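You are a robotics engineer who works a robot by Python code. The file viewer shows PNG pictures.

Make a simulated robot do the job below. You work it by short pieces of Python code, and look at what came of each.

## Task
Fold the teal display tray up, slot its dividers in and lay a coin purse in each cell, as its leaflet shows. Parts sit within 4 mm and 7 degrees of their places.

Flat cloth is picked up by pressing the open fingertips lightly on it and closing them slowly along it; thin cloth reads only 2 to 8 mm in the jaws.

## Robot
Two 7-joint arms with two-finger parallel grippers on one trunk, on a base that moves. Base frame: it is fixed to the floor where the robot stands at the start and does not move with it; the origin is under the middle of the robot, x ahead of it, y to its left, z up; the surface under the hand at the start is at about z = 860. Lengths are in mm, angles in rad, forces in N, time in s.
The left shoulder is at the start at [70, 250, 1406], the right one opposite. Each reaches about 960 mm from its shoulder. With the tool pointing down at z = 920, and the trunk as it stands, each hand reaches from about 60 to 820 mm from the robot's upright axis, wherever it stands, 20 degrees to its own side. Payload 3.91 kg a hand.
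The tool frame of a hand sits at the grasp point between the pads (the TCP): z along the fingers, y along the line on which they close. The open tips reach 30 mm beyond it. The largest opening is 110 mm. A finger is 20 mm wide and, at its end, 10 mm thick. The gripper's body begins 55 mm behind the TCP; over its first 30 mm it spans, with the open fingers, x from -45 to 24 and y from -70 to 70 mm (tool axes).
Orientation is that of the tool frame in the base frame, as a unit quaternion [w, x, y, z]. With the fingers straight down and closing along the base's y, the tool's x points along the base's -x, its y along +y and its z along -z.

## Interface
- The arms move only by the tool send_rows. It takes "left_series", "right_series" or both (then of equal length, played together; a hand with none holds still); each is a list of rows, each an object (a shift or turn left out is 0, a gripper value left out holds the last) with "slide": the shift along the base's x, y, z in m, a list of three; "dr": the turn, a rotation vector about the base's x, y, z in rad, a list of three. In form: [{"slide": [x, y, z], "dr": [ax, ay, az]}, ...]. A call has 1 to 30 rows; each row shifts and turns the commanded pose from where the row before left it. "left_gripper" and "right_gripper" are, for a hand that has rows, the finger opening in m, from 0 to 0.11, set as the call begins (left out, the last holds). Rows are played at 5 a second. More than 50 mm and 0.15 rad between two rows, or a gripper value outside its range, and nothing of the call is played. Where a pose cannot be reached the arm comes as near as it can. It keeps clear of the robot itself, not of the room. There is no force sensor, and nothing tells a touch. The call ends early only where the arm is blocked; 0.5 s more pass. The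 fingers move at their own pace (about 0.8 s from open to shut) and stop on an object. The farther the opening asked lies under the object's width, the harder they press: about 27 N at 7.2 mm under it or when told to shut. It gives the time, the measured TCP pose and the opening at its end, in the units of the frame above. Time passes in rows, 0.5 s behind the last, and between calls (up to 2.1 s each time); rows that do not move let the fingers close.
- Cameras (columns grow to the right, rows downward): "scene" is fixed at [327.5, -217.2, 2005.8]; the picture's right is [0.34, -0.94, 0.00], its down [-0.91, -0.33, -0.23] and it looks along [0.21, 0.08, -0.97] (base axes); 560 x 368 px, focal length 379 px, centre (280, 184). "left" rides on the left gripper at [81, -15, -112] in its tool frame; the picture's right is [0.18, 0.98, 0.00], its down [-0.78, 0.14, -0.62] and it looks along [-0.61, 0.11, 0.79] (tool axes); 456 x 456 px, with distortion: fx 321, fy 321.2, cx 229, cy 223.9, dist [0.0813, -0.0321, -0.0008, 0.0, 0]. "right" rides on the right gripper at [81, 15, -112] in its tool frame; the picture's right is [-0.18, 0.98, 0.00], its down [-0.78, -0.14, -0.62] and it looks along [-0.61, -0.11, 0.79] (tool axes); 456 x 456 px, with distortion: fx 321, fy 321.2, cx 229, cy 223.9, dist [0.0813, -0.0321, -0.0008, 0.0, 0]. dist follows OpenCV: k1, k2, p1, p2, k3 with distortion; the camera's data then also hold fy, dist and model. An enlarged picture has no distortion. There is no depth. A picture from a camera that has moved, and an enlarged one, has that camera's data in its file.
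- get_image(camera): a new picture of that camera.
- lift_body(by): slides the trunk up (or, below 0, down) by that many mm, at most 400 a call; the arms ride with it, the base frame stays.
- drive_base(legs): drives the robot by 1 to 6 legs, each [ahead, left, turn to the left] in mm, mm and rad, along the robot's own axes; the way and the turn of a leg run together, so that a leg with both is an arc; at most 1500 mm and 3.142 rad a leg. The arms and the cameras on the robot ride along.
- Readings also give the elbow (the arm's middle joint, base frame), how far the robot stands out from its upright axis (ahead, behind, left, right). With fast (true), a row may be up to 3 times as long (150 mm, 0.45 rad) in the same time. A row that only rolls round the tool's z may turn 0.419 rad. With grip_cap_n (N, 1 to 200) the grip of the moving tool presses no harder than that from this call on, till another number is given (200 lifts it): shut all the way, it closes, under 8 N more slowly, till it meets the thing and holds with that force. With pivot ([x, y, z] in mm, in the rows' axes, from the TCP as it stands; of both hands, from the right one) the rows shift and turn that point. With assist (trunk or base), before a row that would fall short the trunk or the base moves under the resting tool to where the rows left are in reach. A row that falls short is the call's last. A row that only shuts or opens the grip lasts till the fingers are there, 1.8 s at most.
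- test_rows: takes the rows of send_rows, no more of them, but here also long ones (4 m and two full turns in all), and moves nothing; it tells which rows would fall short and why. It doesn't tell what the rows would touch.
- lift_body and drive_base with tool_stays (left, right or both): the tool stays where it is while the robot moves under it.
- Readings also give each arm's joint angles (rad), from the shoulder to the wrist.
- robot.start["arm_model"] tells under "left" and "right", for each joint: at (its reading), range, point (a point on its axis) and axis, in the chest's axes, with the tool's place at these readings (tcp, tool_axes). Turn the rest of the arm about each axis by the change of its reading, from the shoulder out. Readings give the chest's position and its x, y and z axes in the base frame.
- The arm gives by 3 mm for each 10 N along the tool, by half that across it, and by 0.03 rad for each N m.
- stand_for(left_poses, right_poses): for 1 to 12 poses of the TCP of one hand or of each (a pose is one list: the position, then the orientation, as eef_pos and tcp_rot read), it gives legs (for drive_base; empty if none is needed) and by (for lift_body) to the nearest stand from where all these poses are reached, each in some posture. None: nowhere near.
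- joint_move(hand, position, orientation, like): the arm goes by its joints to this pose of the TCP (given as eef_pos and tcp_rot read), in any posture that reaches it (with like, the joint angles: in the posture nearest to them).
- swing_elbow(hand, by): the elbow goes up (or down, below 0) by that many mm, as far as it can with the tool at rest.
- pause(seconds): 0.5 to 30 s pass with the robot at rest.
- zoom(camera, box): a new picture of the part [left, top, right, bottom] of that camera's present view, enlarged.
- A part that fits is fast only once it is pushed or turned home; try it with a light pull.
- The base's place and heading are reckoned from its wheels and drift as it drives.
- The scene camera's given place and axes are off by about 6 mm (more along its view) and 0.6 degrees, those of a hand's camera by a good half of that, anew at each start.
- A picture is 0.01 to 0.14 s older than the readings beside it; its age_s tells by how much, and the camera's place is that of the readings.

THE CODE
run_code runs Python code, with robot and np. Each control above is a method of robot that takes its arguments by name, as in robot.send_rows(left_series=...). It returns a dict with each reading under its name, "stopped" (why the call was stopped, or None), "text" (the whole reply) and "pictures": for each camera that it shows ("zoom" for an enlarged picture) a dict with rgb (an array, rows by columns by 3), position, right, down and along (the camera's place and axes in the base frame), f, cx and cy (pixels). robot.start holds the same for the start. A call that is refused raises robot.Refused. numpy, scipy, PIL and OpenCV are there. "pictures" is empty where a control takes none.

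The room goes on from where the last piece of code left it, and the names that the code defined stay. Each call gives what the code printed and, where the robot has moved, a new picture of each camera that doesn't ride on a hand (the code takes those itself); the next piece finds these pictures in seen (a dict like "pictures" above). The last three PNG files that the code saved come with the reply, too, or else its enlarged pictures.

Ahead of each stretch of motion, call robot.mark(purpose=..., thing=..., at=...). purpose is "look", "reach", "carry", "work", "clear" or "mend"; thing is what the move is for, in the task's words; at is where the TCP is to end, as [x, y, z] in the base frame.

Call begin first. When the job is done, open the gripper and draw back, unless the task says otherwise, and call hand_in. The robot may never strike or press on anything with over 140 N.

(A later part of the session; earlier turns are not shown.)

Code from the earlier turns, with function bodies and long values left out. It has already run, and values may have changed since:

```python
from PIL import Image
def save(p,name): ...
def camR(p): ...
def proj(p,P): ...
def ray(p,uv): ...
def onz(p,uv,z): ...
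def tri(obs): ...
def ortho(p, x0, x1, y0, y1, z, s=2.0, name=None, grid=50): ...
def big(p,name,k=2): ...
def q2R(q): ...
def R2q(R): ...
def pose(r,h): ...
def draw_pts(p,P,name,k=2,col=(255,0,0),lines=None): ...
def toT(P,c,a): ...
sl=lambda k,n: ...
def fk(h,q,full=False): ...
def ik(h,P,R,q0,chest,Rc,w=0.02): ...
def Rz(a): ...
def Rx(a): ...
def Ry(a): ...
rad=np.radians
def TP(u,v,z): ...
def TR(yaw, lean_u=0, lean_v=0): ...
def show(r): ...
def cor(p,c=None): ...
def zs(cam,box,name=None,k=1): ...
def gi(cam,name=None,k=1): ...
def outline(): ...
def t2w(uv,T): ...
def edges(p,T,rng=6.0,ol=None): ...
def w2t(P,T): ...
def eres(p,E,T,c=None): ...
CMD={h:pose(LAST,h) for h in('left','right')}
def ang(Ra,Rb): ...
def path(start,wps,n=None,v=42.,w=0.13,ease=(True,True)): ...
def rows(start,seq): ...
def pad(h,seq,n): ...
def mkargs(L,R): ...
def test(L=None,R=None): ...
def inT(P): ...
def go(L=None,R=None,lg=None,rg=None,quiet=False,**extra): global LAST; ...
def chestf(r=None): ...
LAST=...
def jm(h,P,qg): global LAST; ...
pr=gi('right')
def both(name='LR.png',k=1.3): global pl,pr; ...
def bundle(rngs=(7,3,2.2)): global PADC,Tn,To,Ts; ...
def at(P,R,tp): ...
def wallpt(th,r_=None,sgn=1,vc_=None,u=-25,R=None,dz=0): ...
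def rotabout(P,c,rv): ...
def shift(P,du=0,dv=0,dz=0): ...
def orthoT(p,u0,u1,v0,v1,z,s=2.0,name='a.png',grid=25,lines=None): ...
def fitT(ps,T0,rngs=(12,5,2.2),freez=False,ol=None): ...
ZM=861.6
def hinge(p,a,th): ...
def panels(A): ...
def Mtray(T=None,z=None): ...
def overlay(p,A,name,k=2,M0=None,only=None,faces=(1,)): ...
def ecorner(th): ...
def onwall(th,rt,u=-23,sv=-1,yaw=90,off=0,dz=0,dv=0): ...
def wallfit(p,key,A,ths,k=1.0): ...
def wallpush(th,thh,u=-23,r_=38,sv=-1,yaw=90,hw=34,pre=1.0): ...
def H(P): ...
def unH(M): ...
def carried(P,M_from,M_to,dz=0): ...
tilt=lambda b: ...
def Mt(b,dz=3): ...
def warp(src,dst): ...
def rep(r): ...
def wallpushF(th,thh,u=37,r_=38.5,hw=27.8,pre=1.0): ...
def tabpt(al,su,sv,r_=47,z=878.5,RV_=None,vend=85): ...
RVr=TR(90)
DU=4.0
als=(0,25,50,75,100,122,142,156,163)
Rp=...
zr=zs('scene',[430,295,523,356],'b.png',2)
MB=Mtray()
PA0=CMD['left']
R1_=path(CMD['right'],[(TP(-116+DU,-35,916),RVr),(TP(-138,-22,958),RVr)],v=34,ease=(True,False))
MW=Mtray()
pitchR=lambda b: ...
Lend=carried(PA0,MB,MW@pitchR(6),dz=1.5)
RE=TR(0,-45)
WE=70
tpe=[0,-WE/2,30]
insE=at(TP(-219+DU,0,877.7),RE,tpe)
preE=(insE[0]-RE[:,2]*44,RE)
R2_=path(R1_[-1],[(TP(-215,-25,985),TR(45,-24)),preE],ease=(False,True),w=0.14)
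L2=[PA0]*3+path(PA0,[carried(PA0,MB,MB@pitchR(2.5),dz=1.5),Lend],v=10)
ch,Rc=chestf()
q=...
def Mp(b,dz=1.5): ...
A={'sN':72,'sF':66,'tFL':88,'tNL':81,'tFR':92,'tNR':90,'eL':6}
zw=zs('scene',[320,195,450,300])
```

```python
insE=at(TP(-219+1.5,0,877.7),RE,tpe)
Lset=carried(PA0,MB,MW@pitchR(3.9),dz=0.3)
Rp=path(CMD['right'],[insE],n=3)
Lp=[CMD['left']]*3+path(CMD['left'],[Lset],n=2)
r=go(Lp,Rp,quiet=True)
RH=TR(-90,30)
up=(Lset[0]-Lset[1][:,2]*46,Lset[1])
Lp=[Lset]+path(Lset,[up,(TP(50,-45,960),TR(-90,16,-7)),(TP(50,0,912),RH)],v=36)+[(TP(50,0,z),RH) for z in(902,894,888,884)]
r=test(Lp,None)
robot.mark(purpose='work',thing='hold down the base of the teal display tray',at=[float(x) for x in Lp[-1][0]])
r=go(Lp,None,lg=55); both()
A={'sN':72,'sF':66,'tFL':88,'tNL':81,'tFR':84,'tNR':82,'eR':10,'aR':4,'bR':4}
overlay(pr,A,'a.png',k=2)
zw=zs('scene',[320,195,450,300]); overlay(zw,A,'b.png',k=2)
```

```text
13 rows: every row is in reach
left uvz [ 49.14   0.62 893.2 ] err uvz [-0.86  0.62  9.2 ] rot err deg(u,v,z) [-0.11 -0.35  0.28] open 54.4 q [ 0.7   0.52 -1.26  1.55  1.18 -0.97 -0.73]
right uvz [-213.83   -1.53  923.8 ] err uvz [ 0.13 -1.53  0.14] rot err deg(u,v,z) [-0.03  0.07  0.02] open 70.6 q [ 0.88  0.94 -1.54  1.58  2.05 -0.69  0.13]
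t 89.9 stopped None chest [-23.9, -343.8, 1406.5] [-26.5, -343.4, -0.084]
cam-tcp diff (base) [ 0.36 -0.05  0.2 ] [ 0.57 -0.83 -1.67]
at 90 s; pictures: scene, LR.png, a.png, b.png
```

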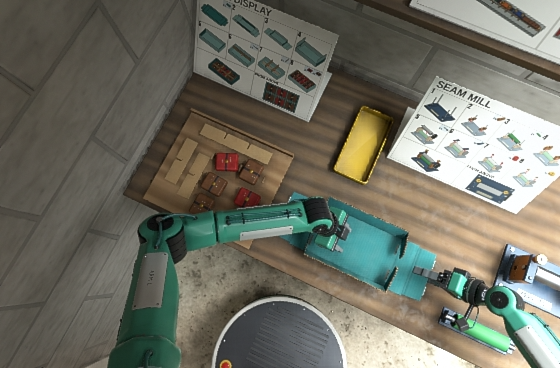

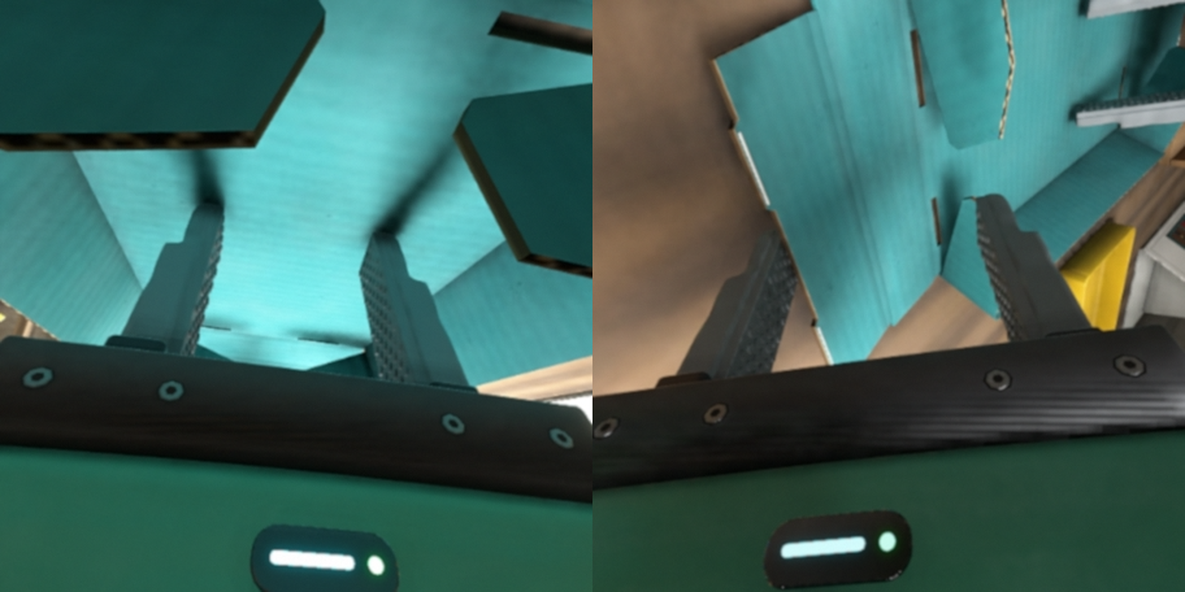

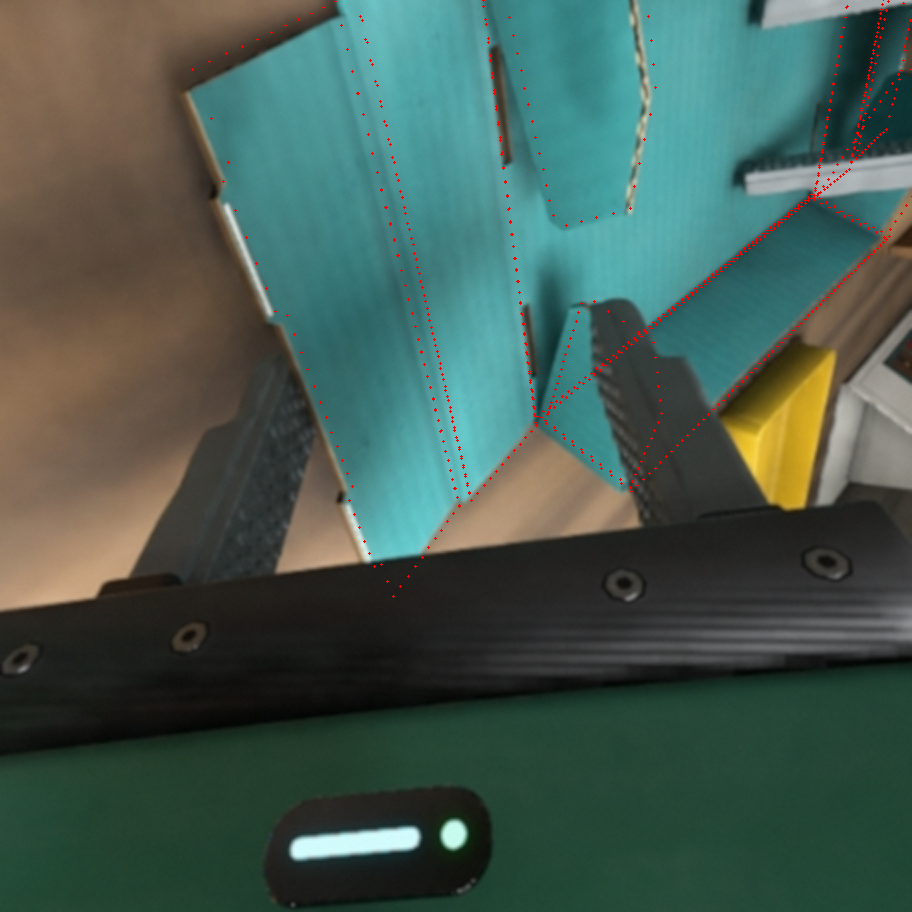

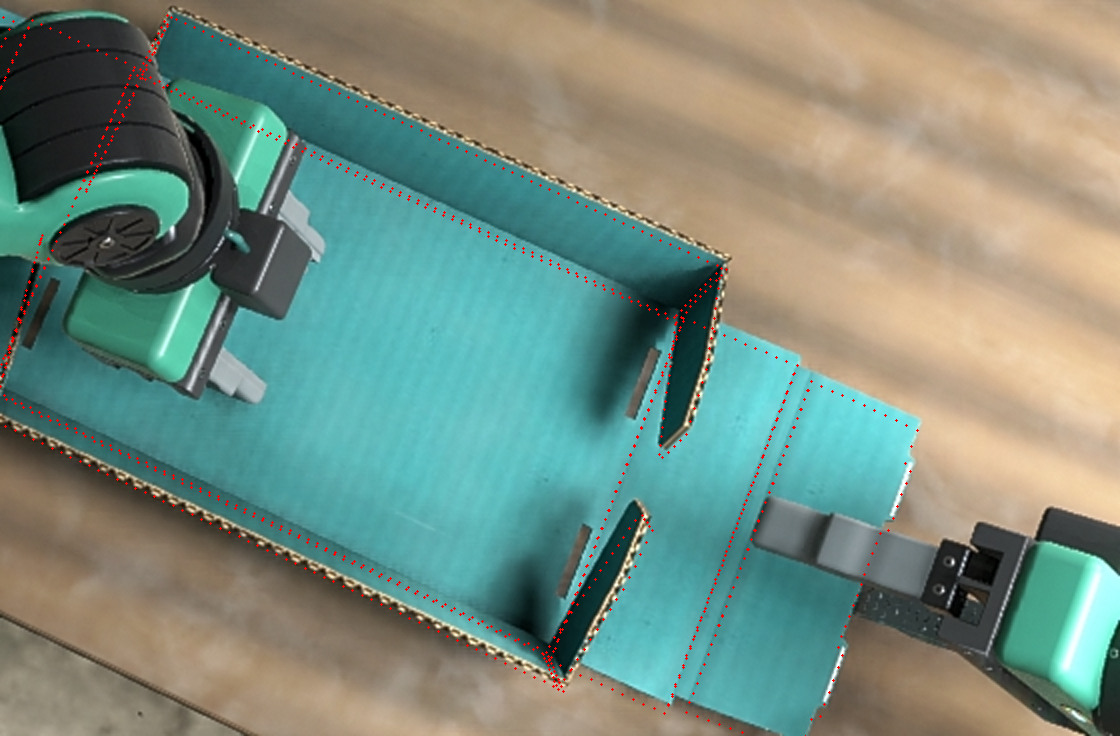

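```python
TC=TP(0.5,2.5,0)
def dv_(t): return np.array([-np.cos(rad(t)),np.sin(rad(t))])
def nv_(t): return np.array([-np.sin(rad(t)),-np.cos(rad(t))])
def chainpt(e,ps,r_,off=1.35): return 49.3*dv_(e)+7.2*dv_(e+ps/2)+r_*dv_(e+ps)+off*nv_(e+ps)
def endpose(xz,thh,su,ty,tz=30,v=0,du=0):
    """tool point (0,ty,tz) at xz (inward,up from the end crease); hand direction thh from the outward horizontal; ty>0 = towards the outside"""
    R=TR(0,su*(90-thh)); return at(TP(su*(128-xz[0])+du,v,ZM+xz[1]),R,[0,su*ty,tz])
def stroke(e,ps,thh,su,hw,du=0):
    if e+ps<=thh: return endpose(chainpt(e,ps,44.8),thh,su,hw,20,du=du)
    return endpose(chainpt(e,ps,35.5),thh,su,hw,30,du=du)
print(inT(CMD['right'][0]),inT(stroke(9,8,45,-1,35,1)[0]))
S1=[(13,12,46),(20,18,50),(28,25,57),(36,32,65),(44,39,73),(51,47,81),(57,56,88),(62,66,90),(67,77,90),(72,88,90),(77,97,90),(80,101,90)]
Rp=[stroke(e,ps,th_,-1,35,1) for e,ps,th_ in S1]
print(np.array([inT(p+R@np.array([0,-35,30])) for p,R in Rp]))
r=test(None,Rp)
```

```text
[-214.46   -2.5   923.66] [-215.34    0.    921.63]
[[-216.07   -0.    885.55]
 [-209.33   -0.    900.81]
 [-198.6     0.    916.  ]
 [-185.87    0.    928.66]
 [-171.34    0.    937.36]
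 [-156.35    0.    942.19]
 [-141.85    0.    943.32]
 [-128.73    0.    941.11]
 [-116.41   -0.    935.88]
 [-106.18    0.    928.37]
 [ -98.74    0.    920.55]
 [ -95.37   -0.    916.36]]
12 rows: every row is in reach
at 90 s; pictures: scene
```

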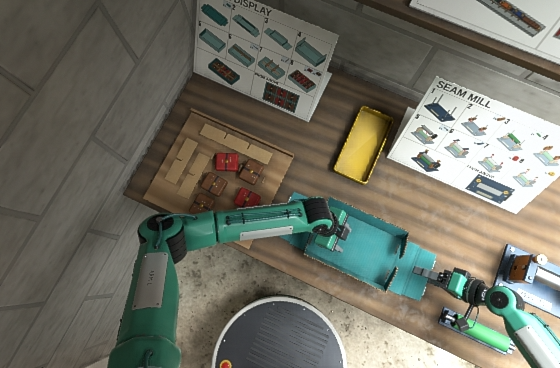

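```python
robot.mark(purpose='work',thing='raise the right end wall of the teal display tray and roll its flap over',at=[float(x) for x in Rp[-1][0]])
r=go(None,Rp[:8]); both()
A.update(eR=62,aR=33,bR=33)
overlay(pr,A,'a.png',k=2)
zw=zs('scene',[340,205,440,300]); overlay(zw,A,'b.png',k=2)
```

```text
left uvz [ 48.75  -1.79 893.1 ] err uvz [-0.75  0.71  9.1 ] rot err deg(u,v,z) [-0.02 -0.61  0.33] open 54.4 q [ 0.7   0.52 -1.26  1.55  1.18 -0.97 -0.73]
right uvz [-92.83   0.29 972.4 ] err uvz [0.9  0.29 1.29] rot err deg(u,v,z) [-0.25 -0.33  0.12] open 70.6 q [ 1.31  0.51 -1.88  1.74  1.24 -1.19  1.34]
t 92.0 stopped None chest [-24.4, -342.0, 1404.9] [-26.5, -343.4, -0.084]
cam-tcp diff (base) [ 0.87  0.21 -1.15] [-0.9   0.41 -0.96]
at 92 s; pictures: scene, LR.png, a.png, b.png
```

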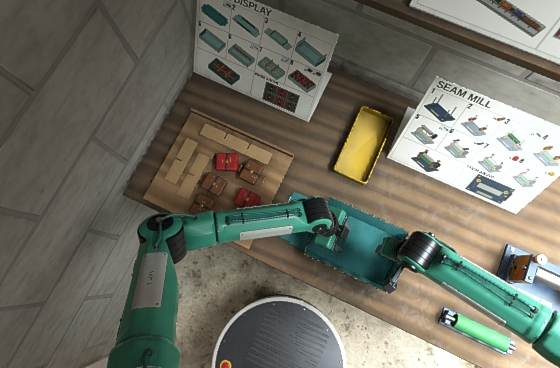

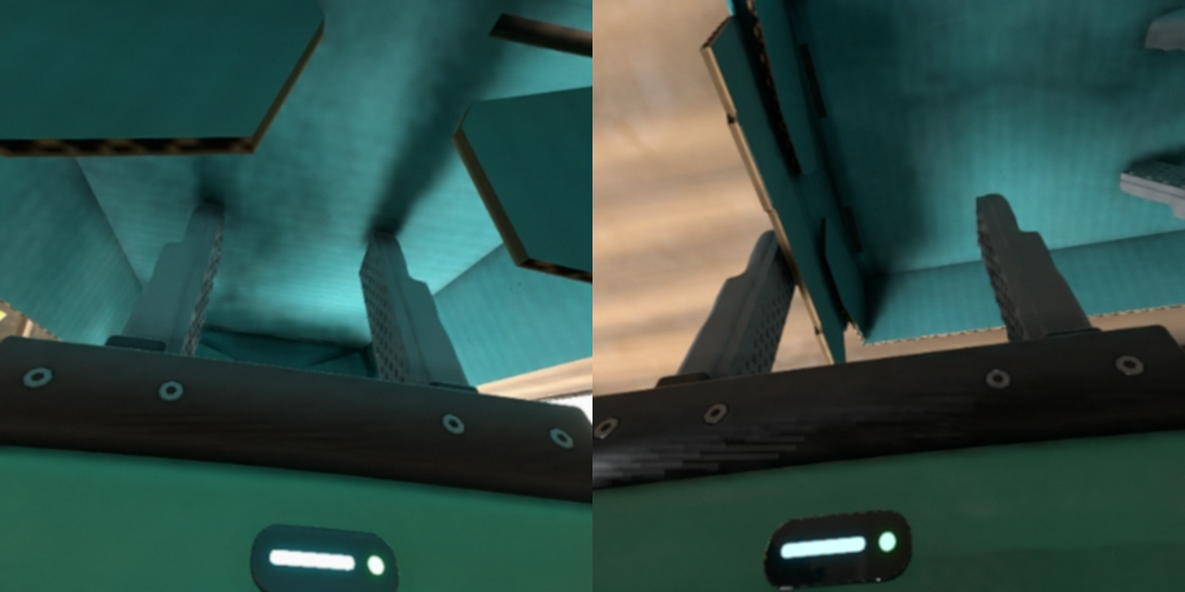

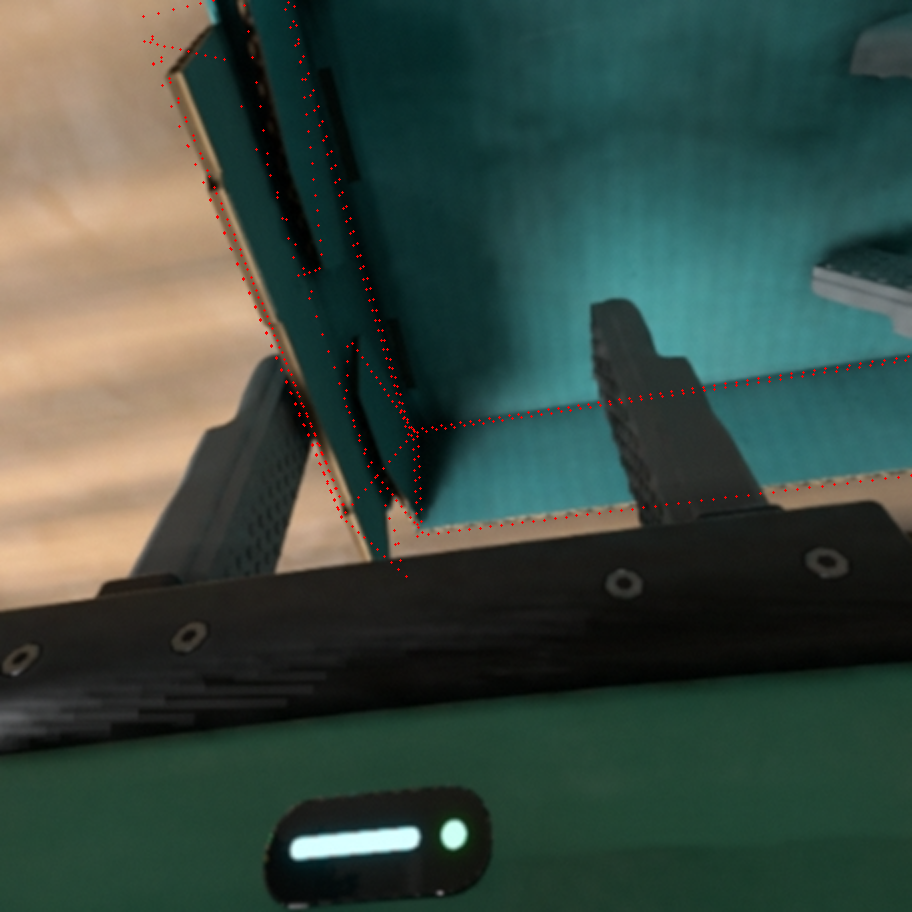

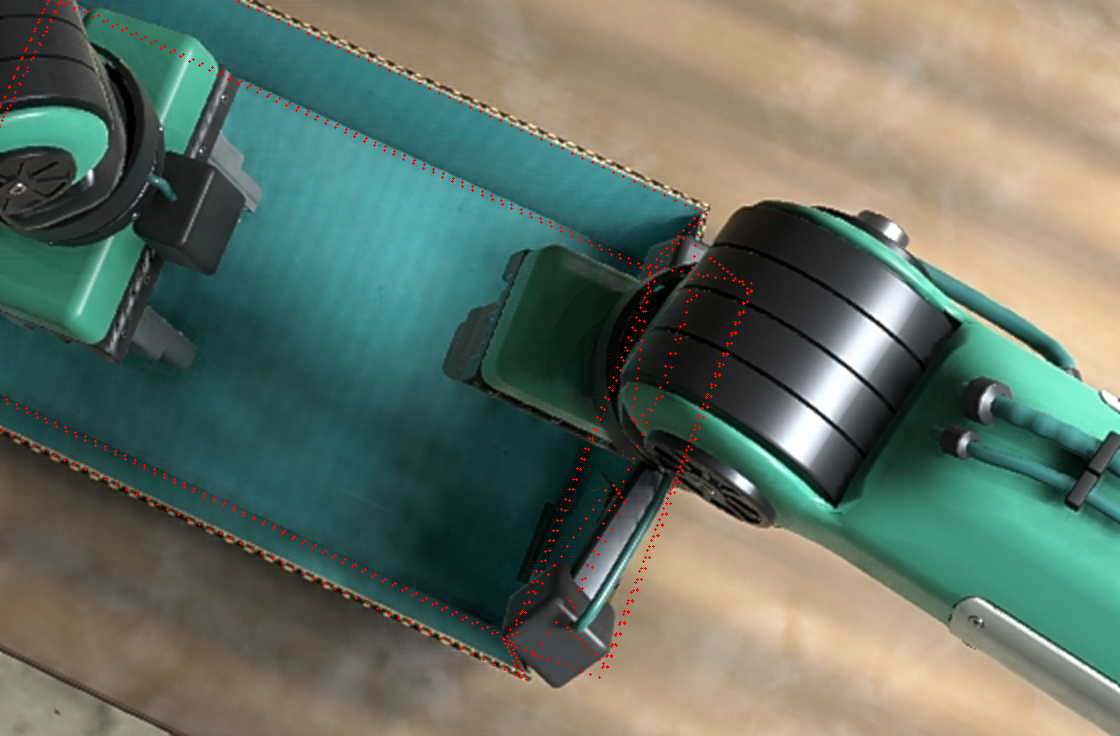

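```python
z1=zs('right',[40,0,280,290])
ims=[overlay(z1,{**A,'eR':e,'aR':p_/2,'bR':p_/2,'tFR':88,'tNR':88},None,k=1.2,only=['eR','aR','bR','tFR','tNR']) for e,p_ in((70,48),(76,35),(81,24))]
Image.fromarray(np.hstack(ims)).save('a.png')
z2=zs('left',[130,230,310,300],'b.png',2)
```

```text
at 92 s; pictures: a.png, b.png
```

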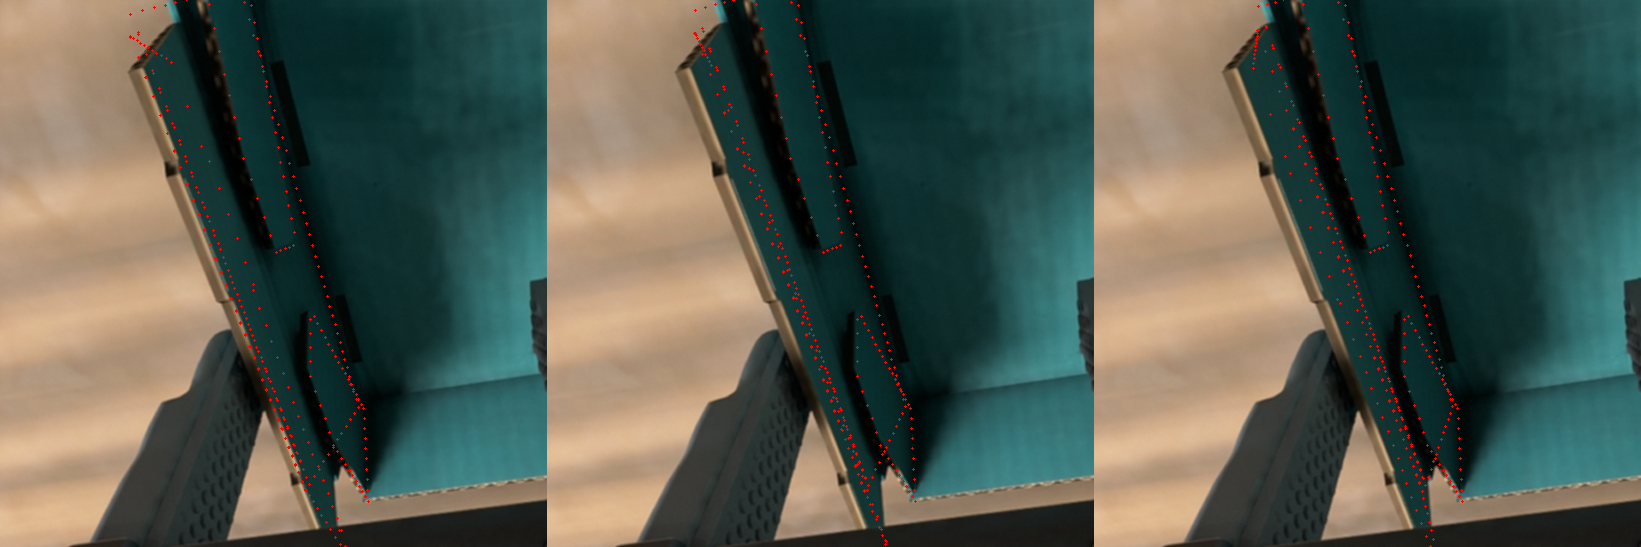

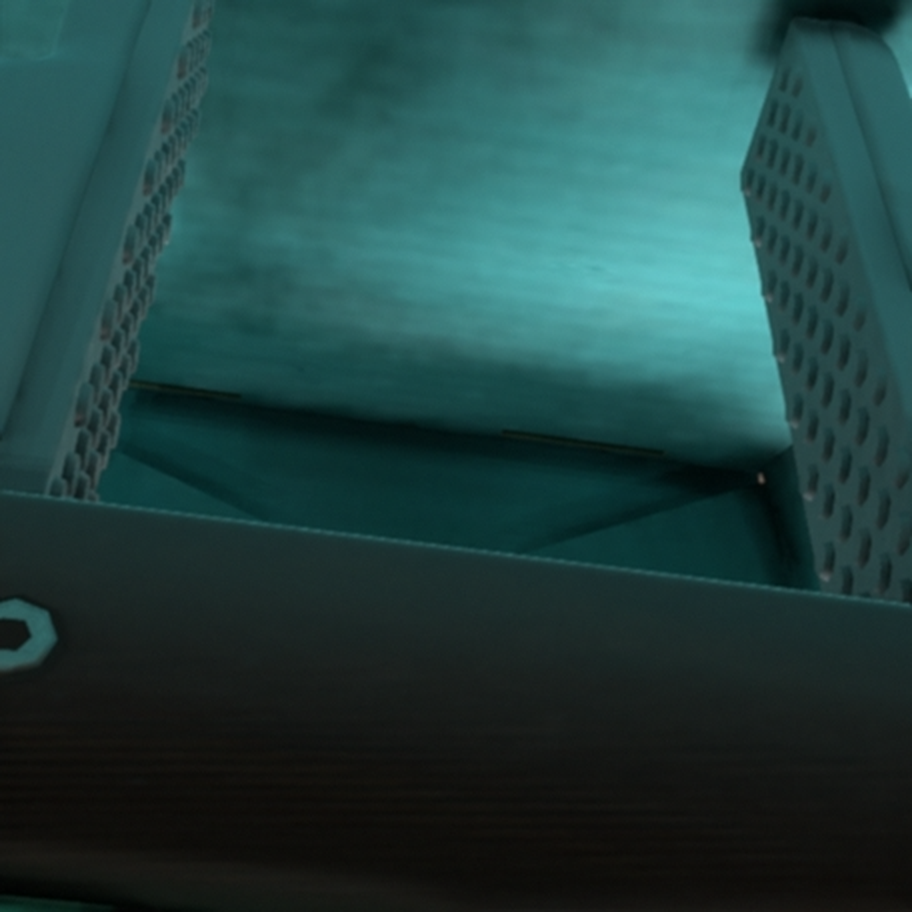

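```python
Rp=[endpose(chainpt(e,ps,r_),90,-1,35,30,du=1) for e,ps,r_ in((87,25,27),(88,40,30),(88,56,33),(88,72,35),(87,87,35.5),(86,98,35.5))]
print(np.array([inT(p+R@np.array([0,-35,30])) for p,R in Rp]))
r=go(None,Rp); both()
A.update(eR=88,aR=48,bR=48,tFR=95,tNR=95,sN=80,sF=80)
overlay(pr,A,'a.png',k=2)
z2=zs('left',[130,230,310,300],'b.png',2)
```

```text
[[-119.53    0.    943.47]
 [-109.09    0.    942.19]
 [ -99.66   -0.    937.83]
 [ -92.27    0.    930.08]
 [ -89.74   -0.    921.36]
 [ -89.84    0.    914.74]]
left uvz [ 48.75  -1.79 893.1 ] err uvz [-0.75  0.71  9.1 ] rot err deg(u,v,z) [-0.12 -0.55  0.27] open 54.4 q [ 0.7   0.51 -1.26  1.55  1.18 -0.96 -0.73]
right uvz [-52.75  -0.94 949.2 ] err uvz [ 2.09 -0.94  4.46] rot err deg(u,v,z) [-0.36 -0.33  0.23] open 69.9 q [ 1.26  0.4  -1.88  1.65  1.22 -1.18  1.37]
t 93.6 stopped None chest [-25.4, -340.5, 1407.5] [-26.5, -343.4, -0.084]
cam-tcp diff (base) [ 0.64  0.16 -1.16] [1.17 1.66 0.6 ]
at 94 s; pictures: scene, LR.png, a.png, b.png
```

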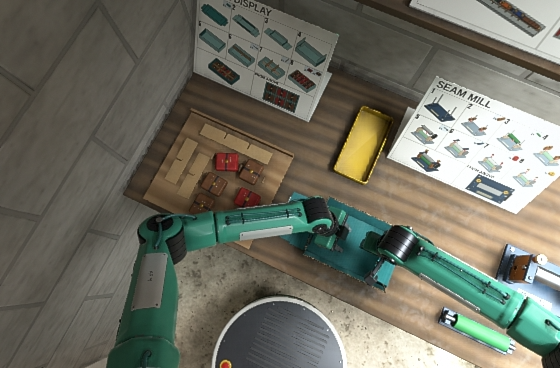

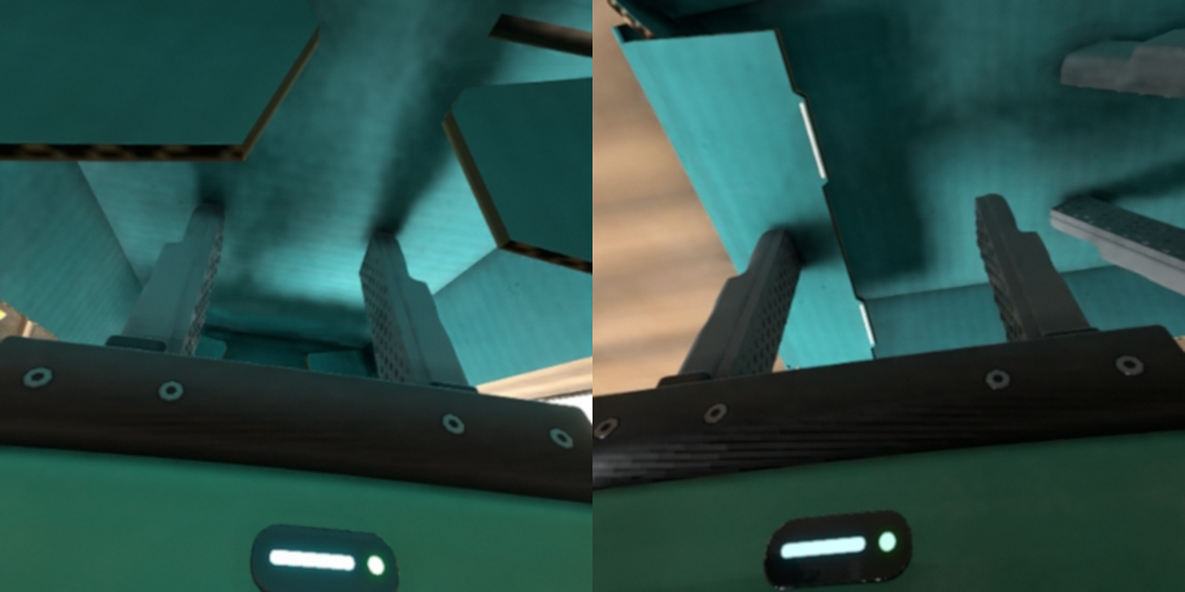

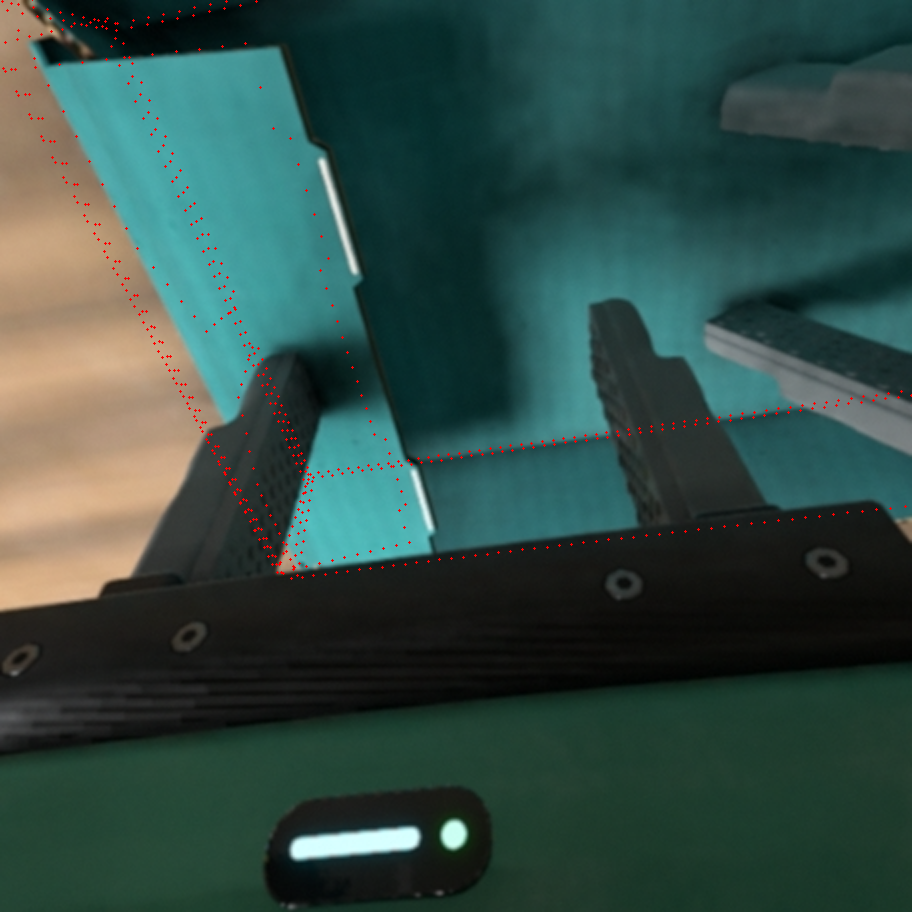

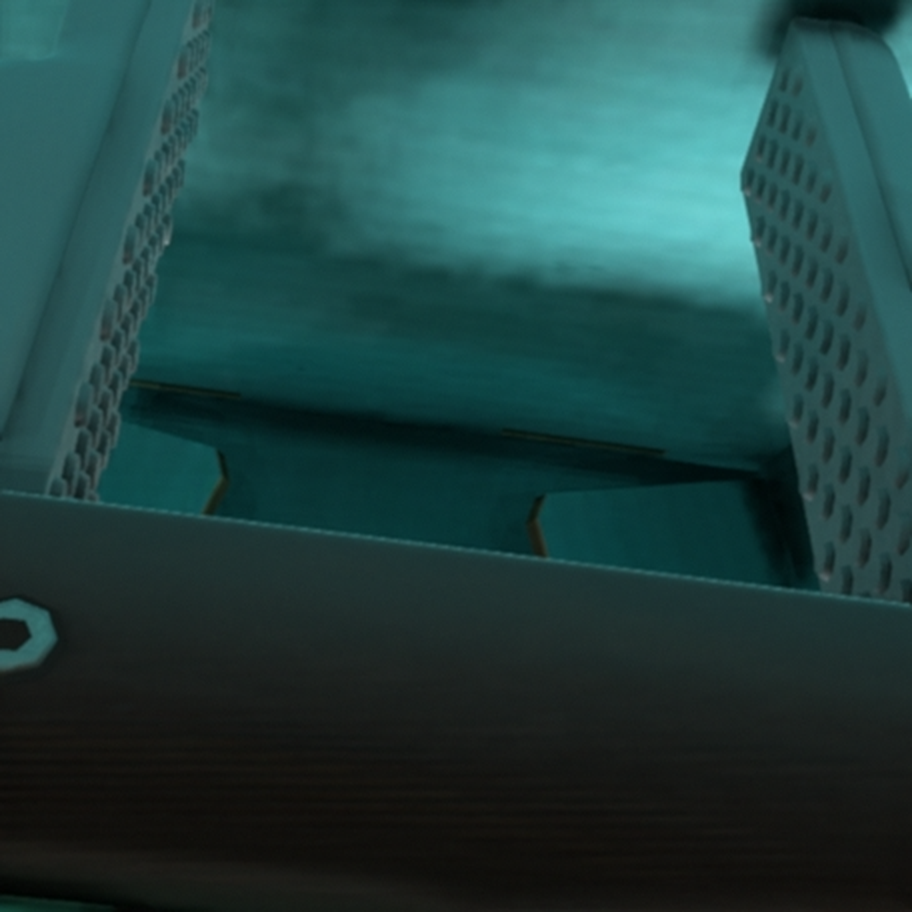

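```python
z1=zs('right',[0,0,240,290])
ims=[overlay(z1,{**A,'eR':e,'aR':a_,'bR':b_,'tFR':125,'tNR':125,'sN':76,'sF':74},None,k=1.2,only=['eR','aR','bR'],faces=(-1,)) for e,a_,b_ in((95,40,40),(97,50,30),(99,40,35))]
Image.fromarray(np.hstack(ims)).save('a.png')
z2=zs('right',[0,0,80,60],'b.png',2)
t,R=pose(LAST,'right'); print(inT(t+R@np.array([0,-35,30])))
for e,ps in((95,80),(97,80),(99,75)): print(e,ps,[ (chainpt(e,ps,r_)+[-128,ZM]).round(1) for r_ in(25,30,35)])
```

```text
[-87.92  -0.61 919.4 ]
95 80 [array([-93.8, 919.3]), array([-88.8, 919.8]), array([-83.9, 920.2])]
97 80 [array([-91.8, 918.1]), array([-86.8, 918.4]), array([-81.8, 918.6])]
99 75 [array([-90.3, 919.2]), array([-85.4, 919.7]), array([-80.4, 920.3])]
at 94 s; pictures: a.png, b.png
```

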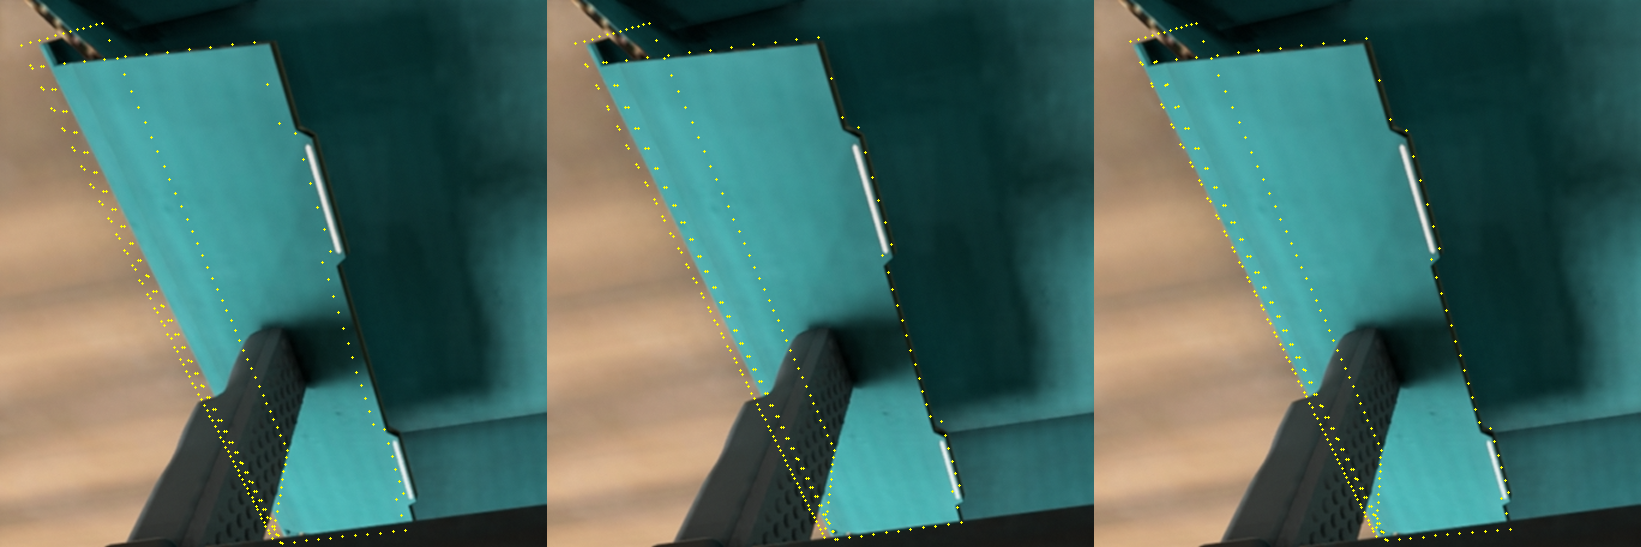

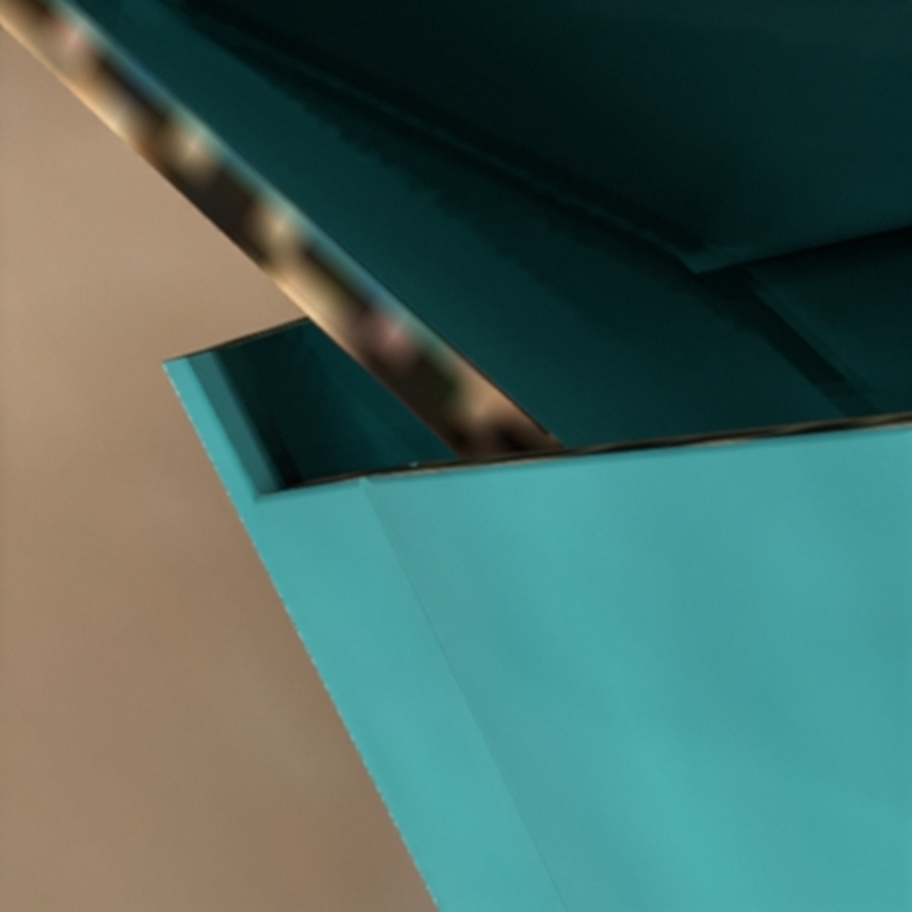

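```python
def cpt(e,a,b,r_,off=1.35): return 49.3*dv_(e)+7.2*dv_(e+a)+r_*dv_(e+a+b)+off*nv_(e+a+b)
seq=[(91,60,7,27.5),(77,49,6,27.5),(61,38,5,28),(44,28,4,33),(46,30,4,39),(62,40,5,39),(72,49,6,39),(77,59,7,39),(80,70,7,39),(82,81,7,39),(85,91,7,39)]
Rp=[endpose(cpt(*s_),90,-1,35,30,du=0.5) for s_ in seq]
print(np.array([inT(p+R@np.array([0,-35,30])) for p,R in Rp]))
robot.mark(purpose='mend',thing='right end flap of the teal display tray, so the tabs lie flat under it',at=[float(x) for x in Rp[-1][0]])
r=go(None,Rp); both()
z1=zs('right',[0,0,240,290])
ims=[overlay(z1,{**A,'eR':e,'aR':a_,'bR':b_},None,k=1.2,only=['eR','aR','bR'],faces=(-1,)) for e,a_,b_ in((84,84,7),(88,80,7),(92,76,7))]
Image.fromarray(np.hstack(ims)).save('a.png')
z2=zs('left',[130,230,310,300],'b.png',2)
```

```text
[[ -95.35   -0.    925.94]
 [-116.96   -0.    936.8 ]
 [-144.81    0.    939.32]
 [-174.48    0.    934.39]
 [-171.59    0.    942.22]
 [-139.04   -0.    949.86]
 [-116.63    0.    946.62]
 [-103.08    0.    939.19]
 [ -94.45    0.    930.23]
 [ -89.3    -0.    920.63]
 [ -85.6     0.    910.52]]
left uvz [ 48.66  -1.68 893.1 ] err uvz [-0.84  0.82  9.1 ] rot err deg(u,v,z) [-0.09 -0.53  0.35] open 54.4 q [ 0.7   0.51 -1.26  1.55  1.18 -0.97 -0.73]
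right uvz [-49.42   0.24 948.3 ] err uvz [1.17 0.24 7.78] rot err deg(u,v,z) [-0.17 -1.14  0.  ] open 71.0 q [ 1.27  0.38 -1.89  1.64  1.23 -1.19  1.38]
t 96.3 stopped None chest [-25.3, -342.5, 1406.3] [-26.6, -343.5, -0.086]
cam-tcp diff (base) [ 1.1   0.09 -0.71] [-1.14  1.4  -1.04]
at 96 s; pictures: scene, LR.png, a.png, b.png
```

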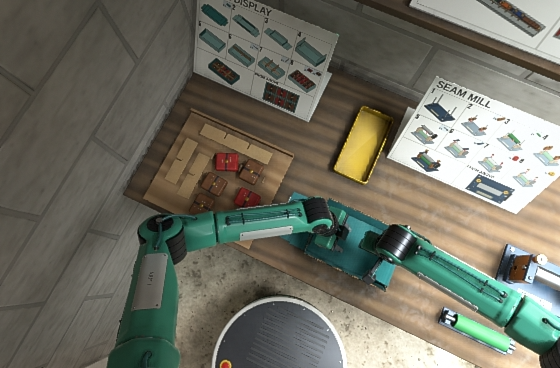

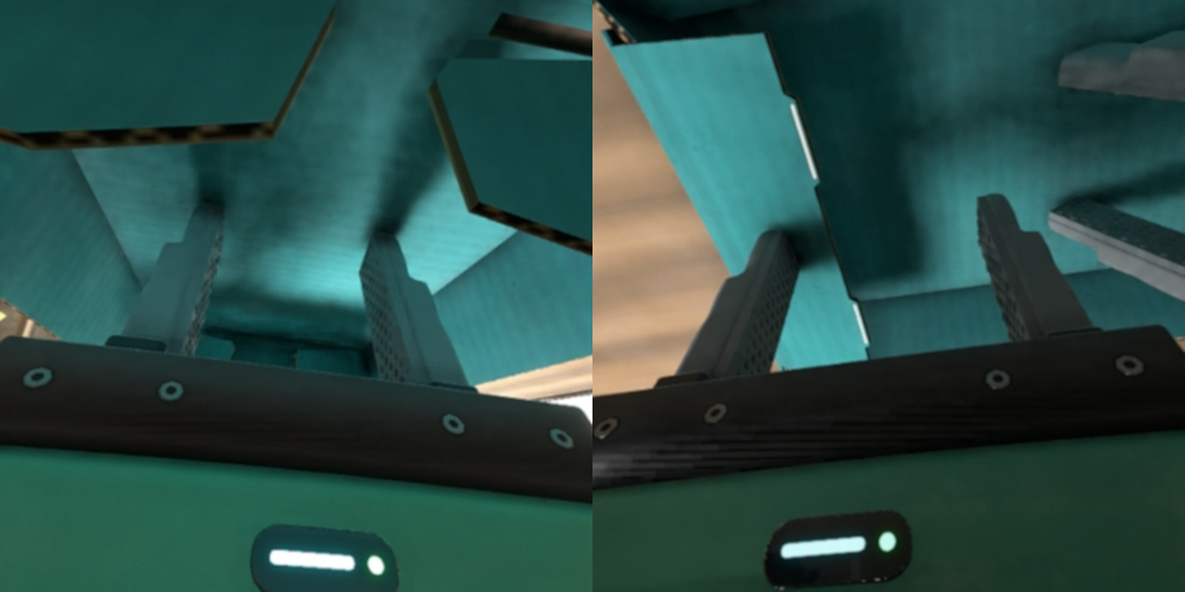

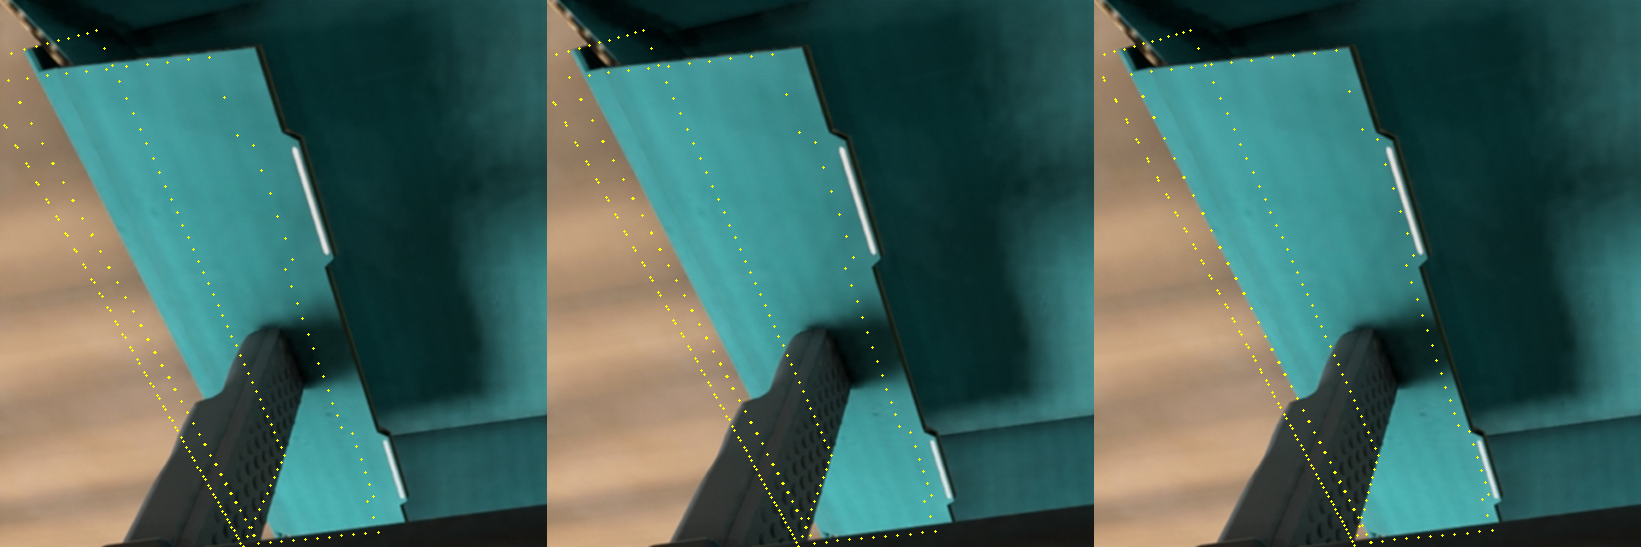

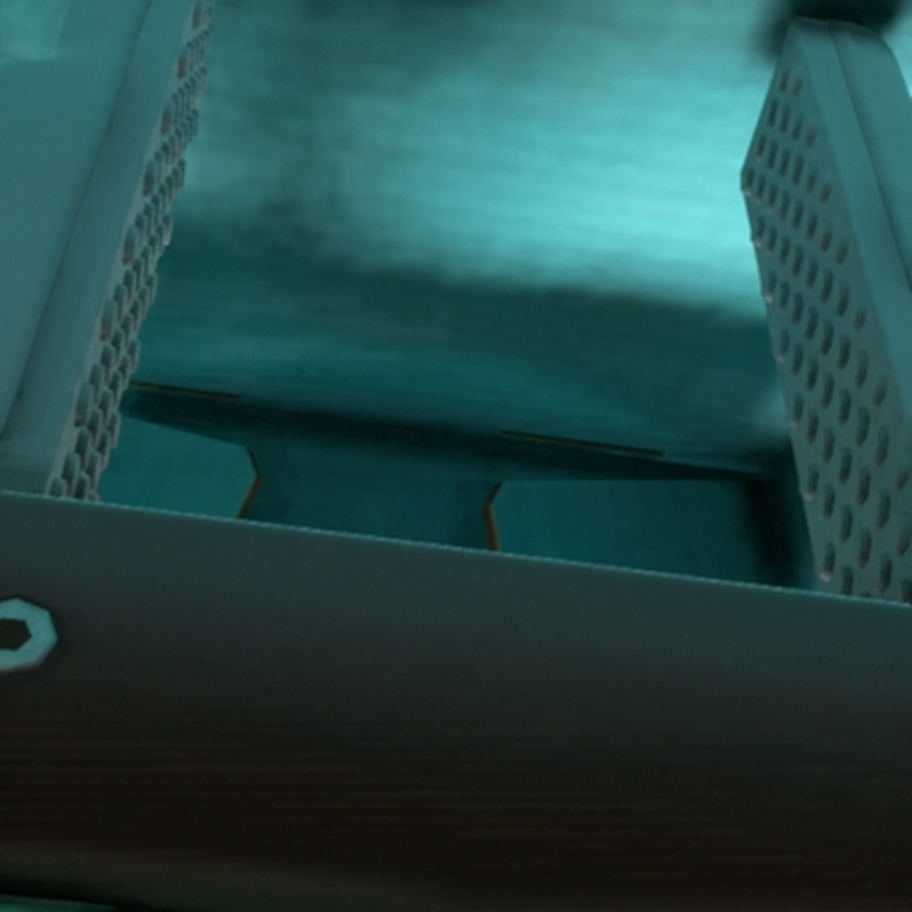

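```python
A.update(eR=95,aR=70,bR=7,tFR=115,tNR=115,sN=79,sF=79)
z2=zs('right',[0,0,110,70]); im1=overlay(z2,A,None,k=1.7,only=['base','eR','aR','bR','tNR','sN'],faces=(1,))
z3=zs('right',[120,220,250,310]); im2=overlay(z3,A,None,k=1.7,only=['base','eR','aR','bR','tFR','sF'],faces=(1,))
Image.fromarray(np.hstack([im1,im2])).save('a.png')
zw=zs('scene',[335,205,428,300]); overlay(zw,A,'b.png',k=2.4,only=['base','s','t'])
z4=zs('left',[130,230,310,300]); overlay(z4,A,'c.png',k=2,only=['base','s','t'])
```

```text
at 96 s; pictures: a.png, b.png, c.png
```

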